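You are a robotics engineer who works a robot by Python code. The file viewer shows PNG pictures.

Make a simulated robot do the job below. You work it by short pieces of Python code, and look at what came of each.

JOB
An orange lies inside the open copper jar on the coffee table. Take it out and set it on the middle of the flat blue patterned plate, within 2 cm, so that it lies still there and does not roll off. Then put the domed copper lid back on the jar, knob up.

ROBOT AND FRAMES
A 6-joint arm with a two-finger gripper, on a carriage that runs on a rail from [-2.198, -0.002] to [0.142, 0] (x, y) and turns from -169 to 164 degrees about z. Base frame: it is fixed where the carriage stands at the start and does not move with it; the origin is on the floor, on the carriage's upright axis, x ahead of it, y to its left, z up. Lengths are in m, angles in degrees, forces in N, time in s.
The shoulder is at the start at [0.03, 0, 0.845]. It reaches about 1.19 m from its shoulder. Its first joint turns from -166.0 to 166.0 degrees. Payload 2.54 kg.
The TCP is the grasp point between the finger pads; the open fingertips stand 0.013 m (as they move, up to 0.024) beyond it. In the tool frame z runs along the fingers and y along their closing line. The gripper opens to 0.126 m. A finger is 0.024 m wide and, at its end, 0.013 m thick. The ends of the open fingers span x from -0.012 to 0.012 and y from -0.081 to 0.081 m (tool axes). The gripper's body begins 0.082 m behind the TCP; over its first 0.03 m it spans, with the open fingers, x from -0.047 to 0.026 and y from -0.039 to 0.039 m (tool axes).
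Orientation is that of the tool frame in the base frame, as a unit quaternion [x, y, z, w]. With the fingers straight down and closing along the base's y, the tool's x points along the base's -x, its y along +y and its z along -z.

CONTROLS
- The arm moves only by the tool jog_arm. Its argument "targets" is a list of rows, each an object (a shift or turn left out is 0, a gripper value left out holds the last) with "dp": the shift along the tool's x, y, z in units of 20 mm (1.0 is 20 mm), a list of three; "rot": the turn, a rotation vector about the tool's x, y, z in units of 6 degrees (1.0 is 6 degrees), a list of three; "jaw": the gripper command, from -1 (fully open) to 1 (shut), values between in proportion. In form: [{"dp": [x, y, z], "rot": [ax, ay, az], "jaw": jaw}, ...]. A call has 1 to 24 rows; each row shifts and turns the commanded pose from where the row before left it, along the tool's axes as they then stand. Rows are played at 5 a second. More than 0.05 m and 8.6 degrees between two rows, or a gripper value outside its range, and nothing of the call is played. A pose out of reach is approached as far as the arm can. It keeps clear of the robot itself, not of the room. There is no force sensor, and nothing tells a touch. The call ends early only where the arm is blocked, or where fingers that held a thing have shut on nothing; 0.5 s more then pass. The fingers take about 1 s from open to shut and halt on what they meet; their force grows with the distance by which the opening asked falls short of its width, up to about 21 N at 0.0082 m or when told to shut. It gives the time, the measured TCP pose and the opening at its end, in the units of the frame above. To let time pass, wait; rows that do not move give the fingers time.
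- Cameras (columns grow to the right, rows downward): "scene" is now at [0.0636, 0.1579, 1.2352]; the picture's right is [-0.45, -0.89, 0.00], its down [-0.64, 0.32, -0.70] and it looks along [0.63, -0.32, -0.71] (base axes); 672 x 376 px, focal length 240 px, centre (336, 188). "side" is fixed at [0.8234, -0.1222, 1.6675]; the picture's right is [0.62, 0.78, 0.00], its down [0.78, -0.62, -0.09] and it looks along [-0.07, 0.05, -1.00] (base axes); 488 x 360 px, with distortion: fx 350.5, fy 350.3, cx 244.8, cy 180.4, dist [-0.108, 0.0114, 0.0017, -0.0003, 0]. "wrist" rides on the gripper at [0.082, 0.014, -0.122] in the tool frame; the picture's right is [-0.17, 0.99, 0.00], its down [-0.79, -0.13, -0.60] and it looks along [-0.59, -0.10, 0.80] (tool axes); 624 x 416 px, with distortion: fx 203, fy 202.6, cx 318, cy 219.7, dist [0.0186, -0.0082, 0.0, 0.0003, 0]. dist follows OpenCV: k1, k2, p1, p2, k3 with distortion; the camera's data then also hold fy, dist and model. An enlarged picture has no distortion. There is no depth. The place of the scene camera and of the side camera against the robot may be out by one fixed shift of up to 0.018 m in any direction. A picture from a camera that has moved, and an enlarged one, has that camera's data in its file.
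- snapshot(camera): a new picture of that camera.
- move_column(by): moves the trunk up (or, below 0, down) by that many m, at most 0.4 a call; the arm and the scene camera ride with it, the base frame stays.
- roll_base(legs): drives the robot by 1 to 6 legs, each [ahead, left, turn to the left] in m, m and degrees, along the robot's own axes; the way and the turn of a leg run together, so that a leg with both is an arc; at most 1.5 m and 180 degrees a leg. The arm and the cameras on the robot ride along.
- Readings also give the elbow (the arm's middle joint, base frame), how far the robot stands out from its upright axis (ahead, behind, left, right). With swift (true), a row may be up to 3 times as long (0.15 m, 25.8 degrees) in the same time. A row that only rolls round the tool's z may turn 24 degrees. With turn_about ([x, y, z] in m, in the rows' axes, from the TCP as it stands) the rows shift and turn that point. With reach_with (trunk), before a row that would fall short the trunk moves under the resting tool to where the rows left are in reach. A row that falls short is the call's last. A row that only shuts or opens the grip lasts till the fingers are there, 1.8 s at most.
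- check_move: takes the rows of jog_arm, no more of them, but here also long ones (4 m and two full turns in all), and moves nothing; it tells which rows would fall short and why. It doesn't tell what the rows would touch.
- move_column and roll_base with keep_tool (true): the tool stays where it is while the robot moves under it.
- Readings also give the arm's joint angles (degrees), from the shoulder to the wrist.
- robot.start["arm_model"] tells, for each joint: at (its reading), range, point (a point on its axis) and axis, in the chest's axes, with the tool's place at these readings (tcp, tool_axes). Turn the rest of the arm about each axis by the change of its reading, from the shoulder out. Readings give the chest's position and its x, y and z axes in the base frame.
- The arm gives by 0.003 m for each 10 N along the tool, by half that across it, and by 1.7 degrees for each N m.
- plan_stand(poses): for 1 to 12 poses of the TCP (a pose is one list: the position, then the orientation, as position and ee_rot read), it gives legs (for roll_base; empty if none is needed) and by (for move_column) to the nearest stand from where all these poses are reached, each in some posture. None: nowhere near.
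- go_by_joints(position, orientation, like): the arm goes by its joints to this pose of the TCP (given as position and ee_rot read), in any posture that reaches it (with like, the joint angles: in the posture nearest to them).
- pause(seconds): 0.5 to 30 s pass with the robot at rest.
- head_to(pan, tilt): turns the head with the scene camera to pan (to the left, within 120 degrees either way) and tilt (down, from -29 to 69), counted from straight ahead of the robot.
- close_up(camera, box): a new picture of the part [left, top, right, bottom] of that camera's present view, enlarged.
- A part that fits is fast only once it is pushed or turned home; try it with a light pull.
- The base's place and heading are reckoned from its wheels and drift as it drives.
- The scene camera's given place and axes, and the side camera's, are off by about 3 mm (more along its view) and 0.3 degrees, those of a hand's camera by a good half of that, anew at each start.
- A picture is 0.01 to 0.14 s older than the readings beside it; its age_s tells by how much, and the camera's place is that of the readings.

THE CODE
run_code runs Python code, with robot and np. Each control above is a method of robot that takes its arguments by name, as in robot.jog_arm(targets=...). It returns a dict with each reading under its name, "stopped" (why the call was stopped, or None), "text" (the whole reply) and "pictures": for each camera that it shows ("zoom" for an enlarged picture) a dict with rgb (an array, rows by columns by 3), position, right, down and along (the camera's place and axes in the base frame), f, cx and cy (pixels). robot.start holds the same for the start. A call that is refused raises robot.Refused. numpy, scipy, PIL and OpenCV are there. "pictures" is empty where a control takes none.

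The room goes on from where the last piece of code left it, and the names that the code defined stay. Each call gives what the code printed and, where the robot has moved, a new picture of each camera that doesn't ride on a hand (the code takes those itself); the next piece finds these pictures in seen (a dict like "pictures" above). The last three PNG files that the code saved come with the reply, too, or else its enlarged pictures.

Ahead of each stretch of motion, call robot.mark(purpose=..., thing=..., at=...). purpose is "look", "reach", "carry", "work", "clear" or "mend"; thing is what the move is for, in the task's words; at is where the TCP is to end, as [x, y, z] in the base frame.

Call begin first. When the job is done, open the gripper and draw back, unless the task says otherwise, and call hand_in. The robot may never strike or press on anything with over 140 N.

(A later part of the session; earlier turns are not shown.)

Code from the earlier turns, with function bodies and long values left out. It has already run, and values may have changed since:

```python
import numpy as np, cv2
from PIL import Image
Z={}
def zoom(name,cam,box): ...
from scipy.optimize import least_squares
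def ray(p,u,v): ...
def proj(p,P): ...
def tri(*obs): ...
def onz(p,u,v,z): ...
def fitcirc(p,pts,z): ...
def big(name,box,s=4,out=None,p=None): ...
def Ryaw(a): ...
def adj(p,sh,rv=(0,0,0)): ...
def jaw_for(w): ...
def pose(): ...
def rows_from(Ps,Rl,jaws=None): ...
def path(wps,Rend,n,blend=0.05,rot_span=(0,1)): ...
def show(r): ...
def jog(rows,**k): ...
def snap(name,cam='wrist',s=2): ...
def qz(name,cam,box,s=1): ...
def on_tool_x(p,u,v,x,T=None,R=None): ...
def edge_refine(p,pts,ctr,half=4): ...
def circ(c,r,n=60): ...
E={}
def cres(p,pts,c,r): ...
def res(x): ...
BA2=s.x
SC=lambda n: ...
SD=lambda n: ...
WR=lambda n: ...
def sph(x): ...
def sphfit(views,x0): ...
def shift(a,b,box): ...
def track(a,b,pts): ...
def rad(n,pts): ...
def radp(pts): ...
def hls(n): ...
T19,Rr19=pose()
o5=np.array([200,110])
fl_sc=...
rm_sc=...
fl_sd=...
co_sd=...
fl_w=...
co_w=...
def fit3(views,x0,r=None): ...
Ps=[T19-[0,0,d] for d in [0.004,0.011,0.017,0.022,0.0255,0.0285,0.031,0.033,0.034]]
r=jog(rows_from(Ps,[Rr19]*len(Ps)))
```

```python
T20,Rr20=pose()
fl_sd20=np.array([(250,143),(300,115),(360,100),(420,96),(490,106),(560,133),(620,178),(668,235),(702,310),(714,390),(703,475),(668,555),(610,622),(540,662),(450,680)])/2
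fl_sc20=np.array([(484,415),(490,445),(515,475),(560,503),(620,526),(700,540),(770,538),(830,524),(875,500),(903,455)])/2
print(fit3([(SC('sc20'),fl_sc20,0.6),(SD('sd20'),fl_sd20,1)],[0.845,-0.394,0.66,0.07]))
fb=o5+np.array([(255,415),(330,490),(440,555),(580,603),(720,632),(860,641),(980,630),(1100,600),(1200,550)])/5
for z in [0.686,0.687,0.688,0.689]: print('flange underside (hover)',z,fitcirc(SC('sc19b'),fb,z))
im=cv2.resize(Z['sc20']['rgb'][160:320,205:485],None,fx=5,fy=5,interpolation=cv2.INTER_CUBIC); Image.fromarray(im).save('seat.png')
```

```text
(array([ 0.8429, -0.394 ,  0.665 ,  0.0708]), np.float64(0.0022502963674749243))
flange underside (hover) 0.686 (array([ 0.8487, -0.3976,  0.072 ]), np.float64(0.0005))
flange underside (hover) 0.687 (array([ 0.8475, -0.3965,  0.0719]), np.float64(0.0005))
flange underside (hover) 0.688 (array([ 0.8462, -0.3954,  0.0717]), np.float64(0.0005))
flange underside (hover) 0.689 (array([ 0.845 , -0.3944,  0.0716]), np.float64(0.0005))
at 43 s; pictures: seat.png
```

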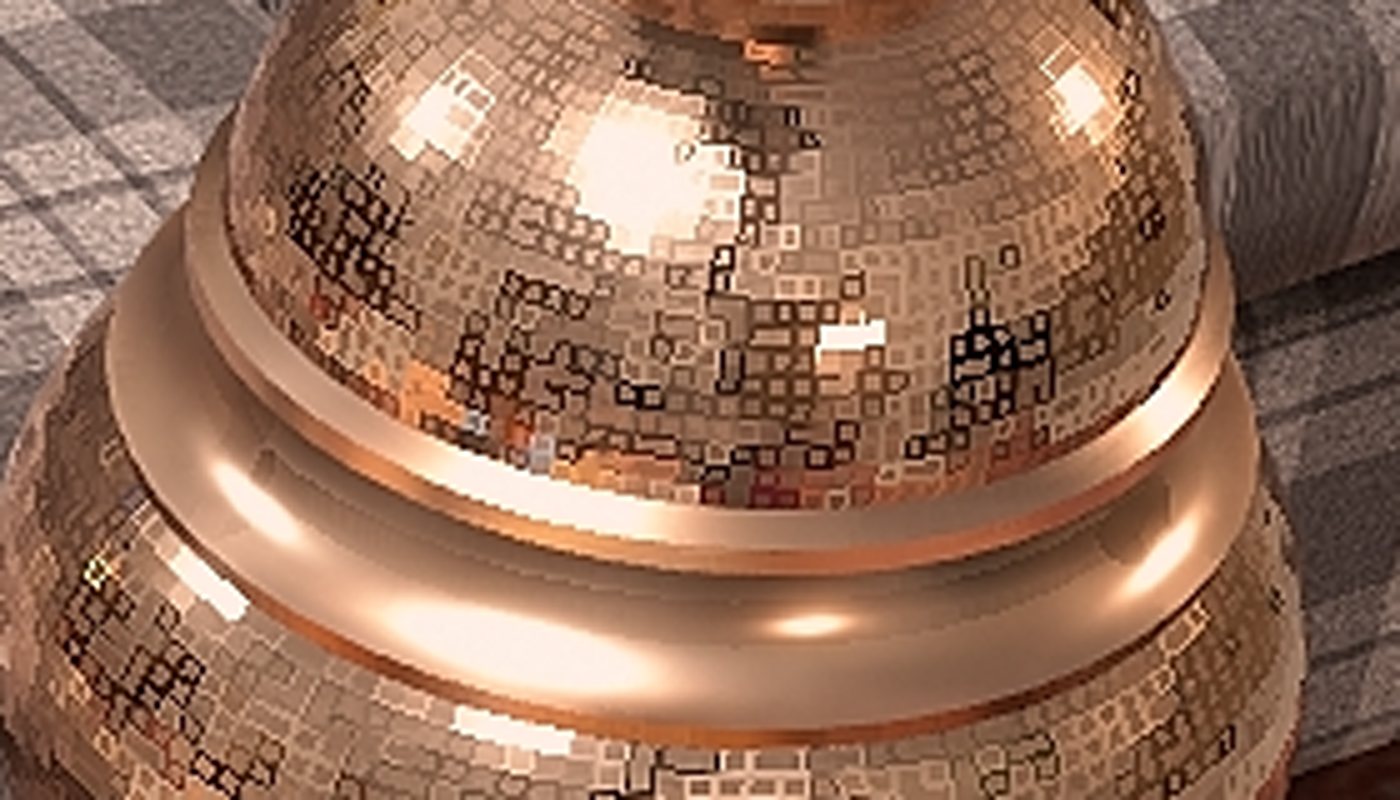

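```python
def ncc(a,b,pt,h=14,s=60,guess=(0,0)):
    def pre(n):
        g=cv2.cvtColor(Z[n]['rgb'],cv2.COLOR_RGB2GRAY).astype(np.float32); g=cv2.morphologyEx(g,cv2.MORPH_BLACKHAT,np.ones((5,5))); return cv2.GaussianBlur(g,(0,0),0.7)
    A,B=pre(a),pre(b);u,v=pt;t=A[v-h:v+h+1,u-h:u+h+1]; l,tp=max(0,u+guess[0]-h-s),max(0,v+guess[1]-h-s)
    m=cv2.matchTemplate(B[tp:v+guess[1]+h+s+1,l:u+guess[0]+h+s+1],t,cv2.TM_CCOEFF_NORMED); j,i=np.unravel_index(m.argmax(),m.shape)
    if not(0<i<m.shape[1]-1 and 0<j<m.shape[0]-1): return None
    di=(m[j,i-1]-m[j,i+1])/(2*(m[j,i-1]-2*m[j,i]+m[j,i+1])); dj=(m[j-1,i]-m[j+1,i])/(2*(m[j-1,i]-2*m[j,i]+m[j+1,i]))
    return np.array([l+i+di+h,tp+j+dj+h]),round(float(m.max()),2)
for pt,z in [((305,205),0.725),((175,110),0.73),((220,320),0.735),((285,265),0.73),((250,110),0.725)]:
    q=ncc('sd19b','sd20',pt,s=10,guess=(8,-11))
    if q: print('side',pt,q,[ (onz(SD('sd20'),*q[0],z-d)-onz(SD('sd19b'),*pt,z)).round(4) for d in (0.027,0.030)])
for pt,z in [((410,194),0.705),((310,195),0.705),((275,168),0.715),((365,205),0.705)]:
    q=ncc('sc19b','sc20',pt,s=14,guess=(-7,38))
    if q: print('scene',pt,q,[ (onz(SC('sc20'),*q[0],z-d)-onz(SC('sc19b'),*pt,z)).round(4) for d in (0.027,0.030)])
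o6=np.array([205,160])
ft=o6+np.array([(186,260),(215,335),(290,400),(400,468),(520,513),(650,541),(790,551),(920,537),(1040,500),(1140,440),(1205,385)])/5
fb20=o6+np.array([(225,375),(300,435),(400,492),(520,538),(650,566),(790,576),(920,563),(1040,525),(1140,462)])/5
for z in [0.658,0.660,0.662,0.664]: print(z,'top',fitcirc(SC('sc20'),ft,z),'under',fitcirc(SC('sc20'),fb20,z))
for n,o in [('sc19b',(200,110)),('sc20',(205,160))]:
    im=cv2.resize(Z[n]['rgb'][160:320,205:485],None,fx=5,fy=5,interpolation=cv2.INTER_CUBIC)
    for r_,col in [(0.0617,(0,255,0)),(0.0708,(0,255,255))]:
        for u,v in (proj(SC(n),circ([0.845,-0.3948,0.6561],r_,90))-o6)*5: cv2.circle(im,(int(u),int(v)),2,col,-1)
    Image.fromarray(im).save(n+'_ov.png')
```

```text
side (305, 205) (array([312.8233, 191.4266]), 0.68) [array([-0.0014,  0.    , -0.027 ]), array([-0.0013, -0.0007, -0.03  ])]
side (175, 110) (array([186.3923,  99.3394]), 0.48) [array([-0.0014, -0.0001, -0.027 ]), array([-0.0015, -0.0009, -0.03  ])]
side (220, 320) (array([229.7857, 302.6452]), 0.73) [array([-0.0017, -0.0001, -0.027 ]), array([-0.0015, -0.001 , -0.03  ])]
side (285, 265) (array([292.9469, 249.7651]), 0.74) [array([-0.0015, -0.0002, -0.027 ]), array([-0.0014, -0.001 , -0.03  ])]
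side (250, 110) (array([256.1711, 103.0108]), 0.55) [array([-0.001 , -0.0022, -0.027 ]), array([-0.001 , -0.0029, -0.03  ])]
scene (410, 194) (array([403.8491, 232.3288]), 0.75) [array([-0.0023,  0.0004, -0.027 ]), array([ 0.0011, -0.0027, -0.03  ])]
scene (310, 195) (array([305.9974, 233.1275]), 0.59) [array([-0.0022,  0.0002, -0.027 ]), array([ 0.0014, -0.0027, -0.03  ])]
scene (275, 168) (array([271.6797, 206.2329]), 0.61) [array([-0.0019,  0.    , -0.027 ]), array([ 0.0019, -0.0028, -0.03  ])]
scene (365, 205) (array([359.8324, 243.406 ]), 0.6) [array([-0.0023,  0.0003, -0.027 ]), array([ 0.0011, -0.0027, -0.03  ])]
0.658 top (array([ 0.8525, -0.3997,  0.0708]), np.float64(0.001)) under (array([ 0.8472, -0.3952,  0.0697]), np.float64(0.0009))
0.66 top (array([ 0.8501, -0.3976,  0.0706]), np.float64(0.001)) under (array([ 0.8449, -0.3932,  0.0695]), np.float64(0.0009))
0.662 top (array([ 0.8477, -0.3956,  0.0703]), np.float64(0.001)) under (array([ 0.8425, -0.3912,  0.0692]), np.float64(0.0009))
0.664 top (array([ 0.8453, -0.3935,  0.07  ]), np.float64(0.001)) under (array([ 0.8401, -0.3891,  0.069 ]), np.float64(0.0009))
at 43 s; pictures: sc19b_ov.png, sc20_ov.png
```

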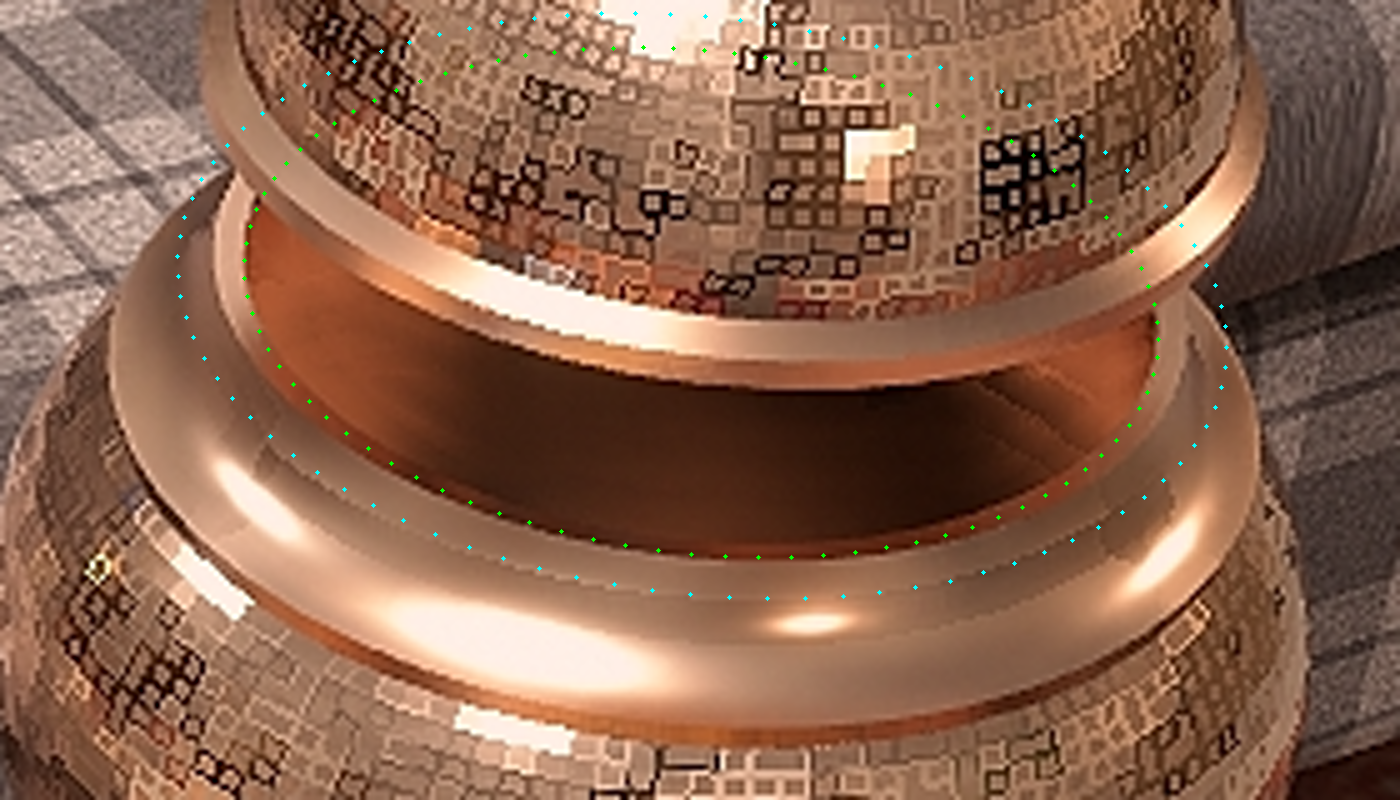

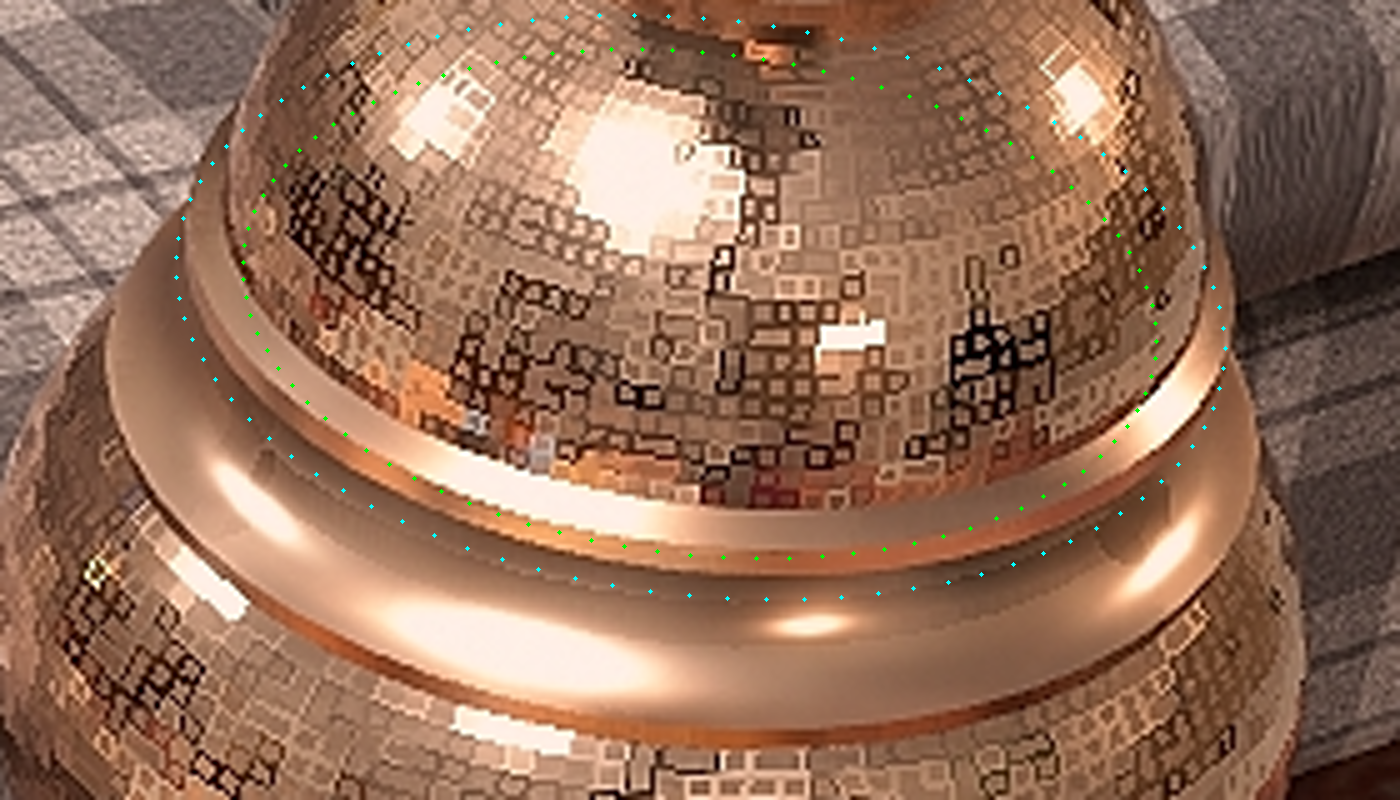

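```python
def ortho(p,xs,ys,z):
    X,Y=np.meshgrid(xs,ys); uv=proj(p,np.stack([X.ravel(),Y.ravel(),np.full(X.size,z)],1)).reshape(*X.shape,2).astype(np.float32)
    g=np.log(cv2.cvtColor(p['rgb'],cv2.COLOR_RGB2GRAY).astype(np.float32)+5); o=cv2.remap(g,uv[...,0]-.5,uv[...,1]-.5,cv2.INTER_LINEAR)
    return cv2.GaussianBlur(o,(0,0),1.2)-cv2.GaussianBlur(o,(0,0),5)
def sweep(a,b,xs,ys):
    out=[]
    for z in np.arange(0.42,0.455,0.001):
        A,B=ortho(a,xs,ys,z),ortho(b,xs,ys,z); out.append((round(float(np.corrcoef(A.ravel(),B.ravel())[0,1]),3),round(float(z),3)))
    return sorted(out)[-3:]
xs=np.arange(0.86,0.97,0.001);ys=np.arange(0.12,0.2,0.001)
print(sweep(WR('w17z'),WR('w18z'),xs,ys)); print(sweep(WR('w17z'),WR('w18z'),np.arange(0.84,0.91,0.001),np.arange(0.375,0.42,0.001)))
print(sweep(WR('w16z'),SC('sc7_lid'),np.arange(0.87,0.96,0.001),np.arange(0.14,0.2,0.001)))
print(sweep(SD('sd7_lid'),SC('sc7_lid'),np.arange(0.89,0.95,0.001),np.arange(0.21,0.26,0.001)))
qz('sd20t','side',[295,135,355,195]);qz('sc20t','scene',[205,190,268,253])
print(sweep(SD('sd20t'),SC('sc20t'),np.arange(0.87,0.95,0.001),np.arange(0.15,0.28,0.001)))
rm_in=o6+np.array([(245,250),(268,320),(330,395),(430,460),(560,514),(700,541),(800,544),(920,533),(1030,497),(1120,425),(1158,330)])/5
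print('rim',fit3([(SC('sc19b'),rm_in,0.6),(SD('sd_jar2'),E['sd_jar2'],1)],[0.845,-0.394,0.66,0.06]))
big('sc_lid',[220,150,480,310],5)
```

```text
[(0.16, 0.428), (0.16, 0.43), (0.161, 0.429)]
[(0.331, 0.442), (0.331, 0.443), (0.332, 0.441)]
[(0.274, 0.431), (0.286, 0.432), (0.289, 0.433)]
[(0.052, 0.434), (0.052, 0.436), (0.054, 0.435)]
[(0.756, 0.433), (0.868, 0.435), (0.882, 0.434)]
rim (array([ 0.8449, -0.3941,  0.6587,  0.0615]), np.float64(0.0011050627731407135))
at 43 s; pictures: sd20t.png, sc20t.png, sc_lid_big.png
```

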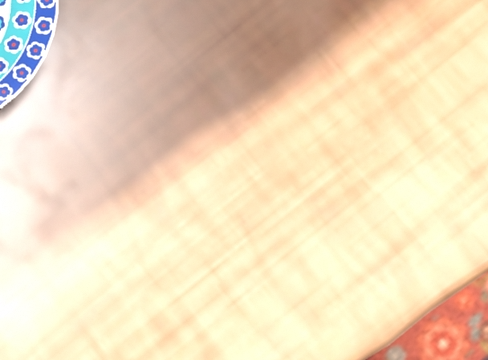

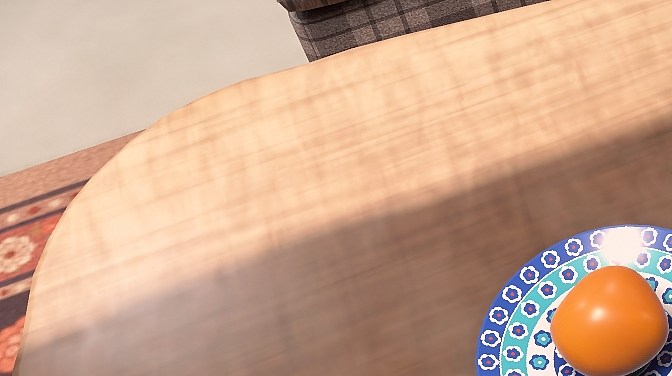

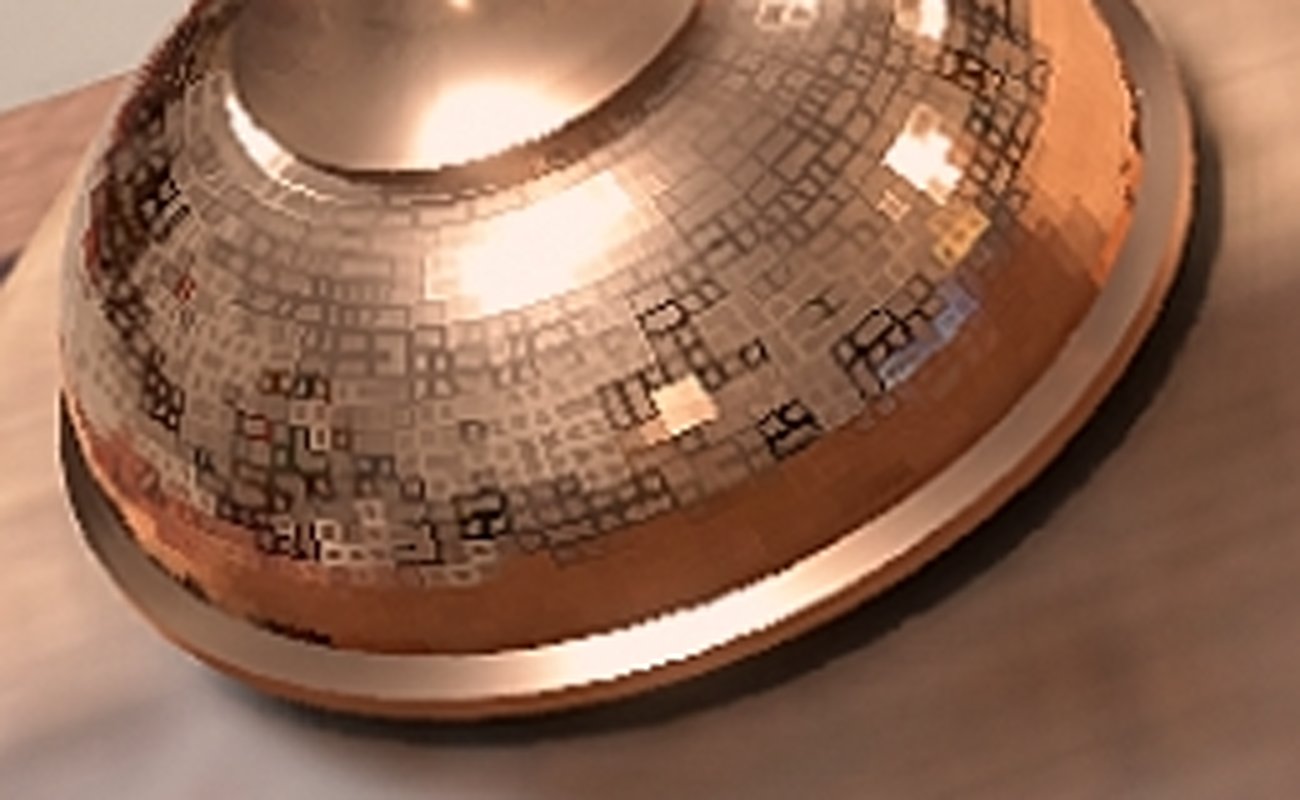

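```python
robot.mark(purpose='clear',thing='domed copper lid',at=[0.74,-0.34,0.90])
r=jog([{'jaw':jaw_for(0.06)}])
if r['grip_width']>0.05:
    T21,Rr21=pose()
    Ps,Rl=path([[T21[0],T21[1],0.875],[0.74,-0.34,0.90]],Rr21,11,blend=0.05)
    r=jog(rows_from(Ps,Rl,[jaw_for(min(0.126,0.07+0.012*i)) for i in range(11)]))
qz('sc22','scene',[345,98,425,178],2); qz('sd22','side',[146,243,206,303],2); qz('sd22p','side',[242,104,302,164],2)
```

```text
stopped None t 44.1 pos [0.845, -0.3954, 0.7621] rot vs down [0.11 0.11 9.87] grip 0.0588 joints [29.5, 43.9, 0.0, 110.6, 0.1, 90.1, -39.6] base [0.1226, -0.0012, -0.2] chest [0.1217, -0.0003, 0.8207]
stopped None t 46.7 pos [0.7376, -0.3389, 0.8987] rot vs down [0.11 0.11 9.87] grip 0.1244 joints [29.8, 23.1, 0.0, 103.9, 0.1, 90.1, -39.9] base [0.1226, -0.0012, -0.2] chest [0.1216, -0.0003, 0.8207]
at 47 s; pictures: scene, side, sc22.png, sd22.png, sd22p.png
```

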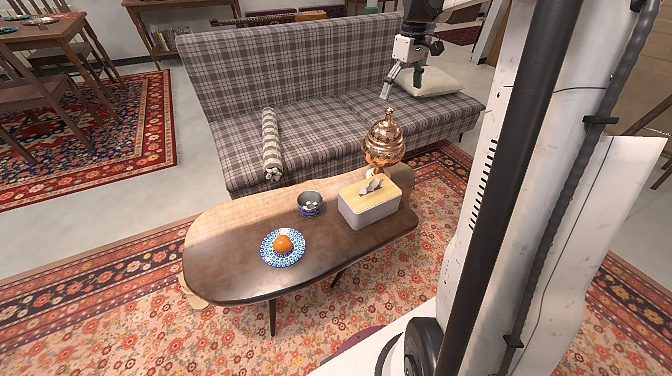

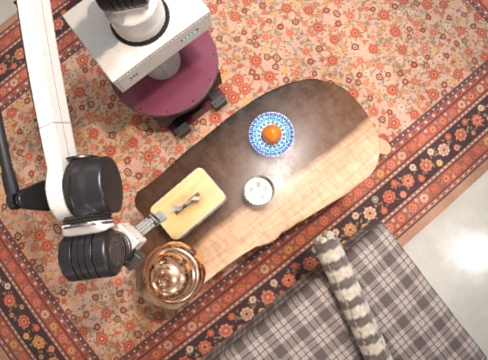

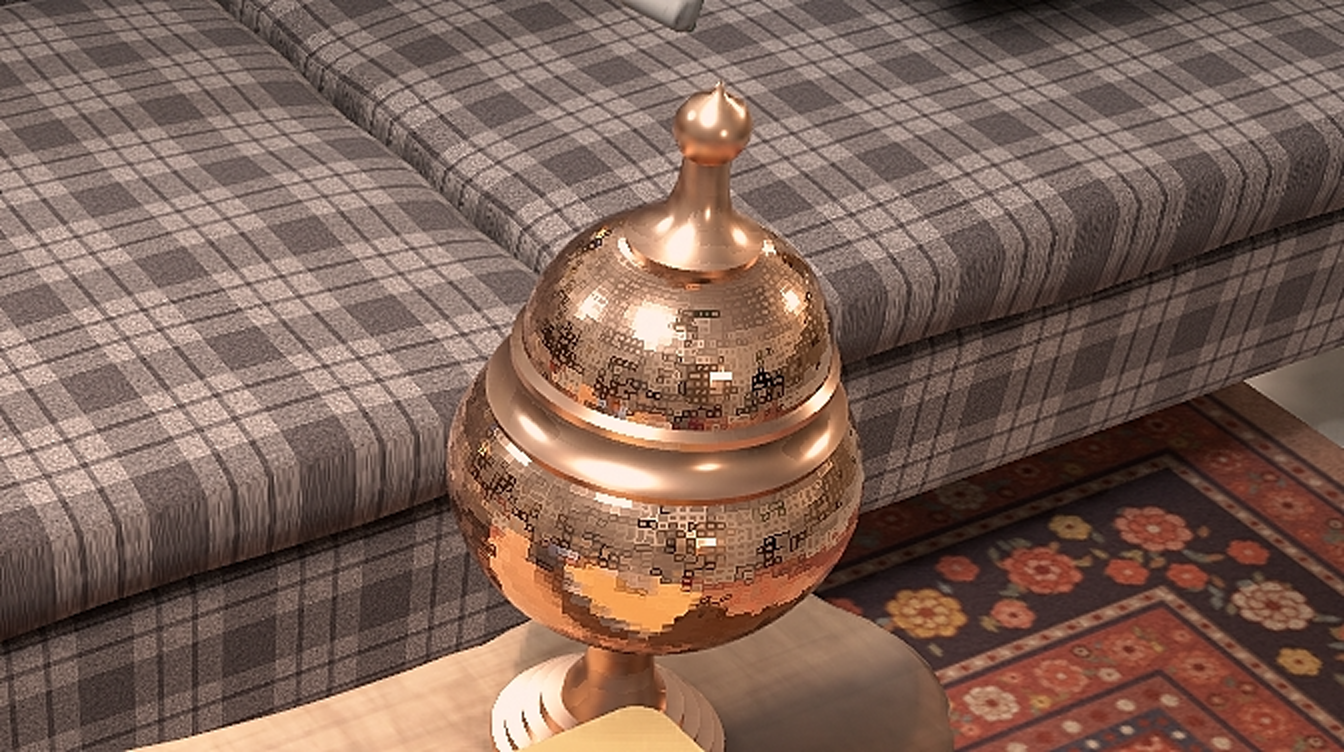

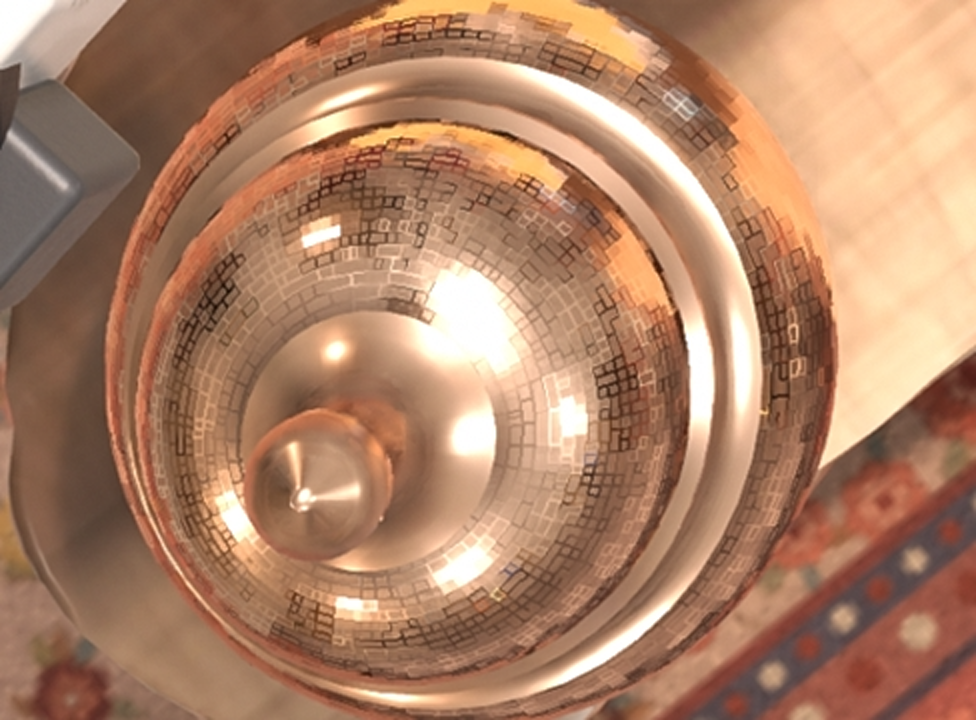

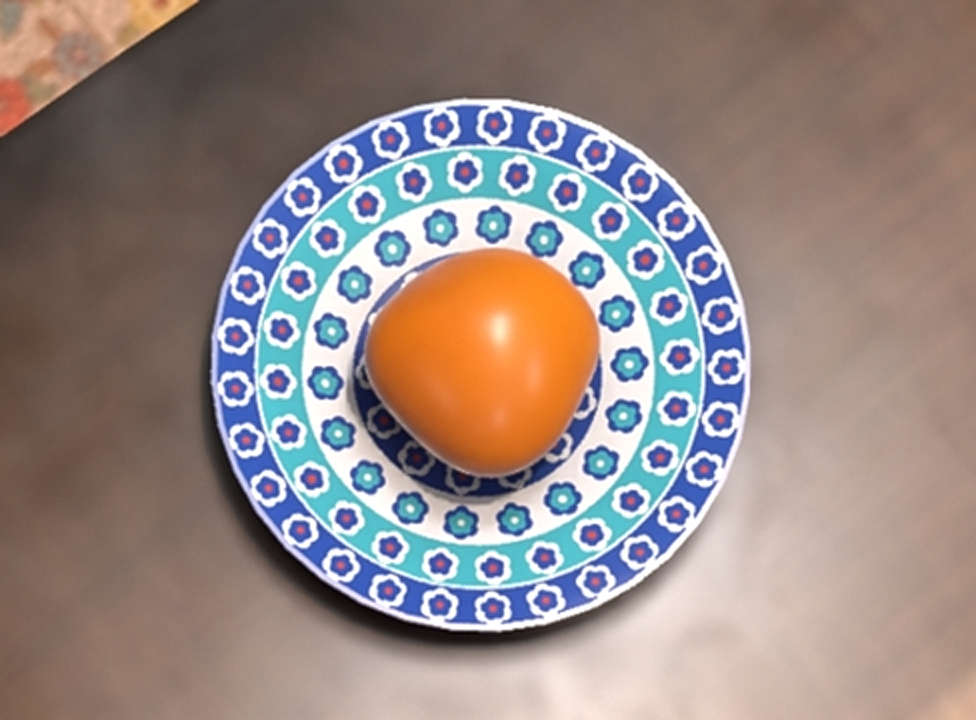

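```python
print('knob',tri((SC('sc22'),713/2,126/2),(SD('sd22'),318/2,485/2)),'jar axis',BA2[3:5])
def ocen(n):
    h=cv2.cvtColor(Z[n]['rgb'],cv2.COLOR_RGB2HSV); m=((h[...,0]>5)&(h[...,0]<22)&(h[...,1]>120)).astype(np.uint8); m[:100]=0;m[260:]=0;m[:,:160]=0;m[:,320:]=0
    c=max(cv2.findContours(m,cv2.RETR_EXTERNAL,cv2.CHAIN_APPROX_NONE)[0],key=cv2.contourArea); M=cv2.moments(cv2.convexHull(c)); return onz(SD(n),M['m10']/M['m00']+.5,M['m01']/M['m00']+.5,0.465)
pc=onz(SD('sd_plate'),239,186,0.441)
for n in ['sd15p','sd22p']: print(n,ocen(n),'off centre',np.linalg.norm((ocen(n)-pc)[:2]).round(4))
```

```text
knob (array([ 0.844 , -0.3946,  0.7671]), [0.0001, 0.0001]) jar axis [ 0.8449 -0.3941]
sd15p [0.6794 0.1274 0.465 ] off centre 0.0014
sd22p [0.6792 0.1276 0.465 ] off centre 0.0012
at 47 s; pictures: none, as the robot has not moved
```

Request:
hand_in()

```text
Handed in.
```

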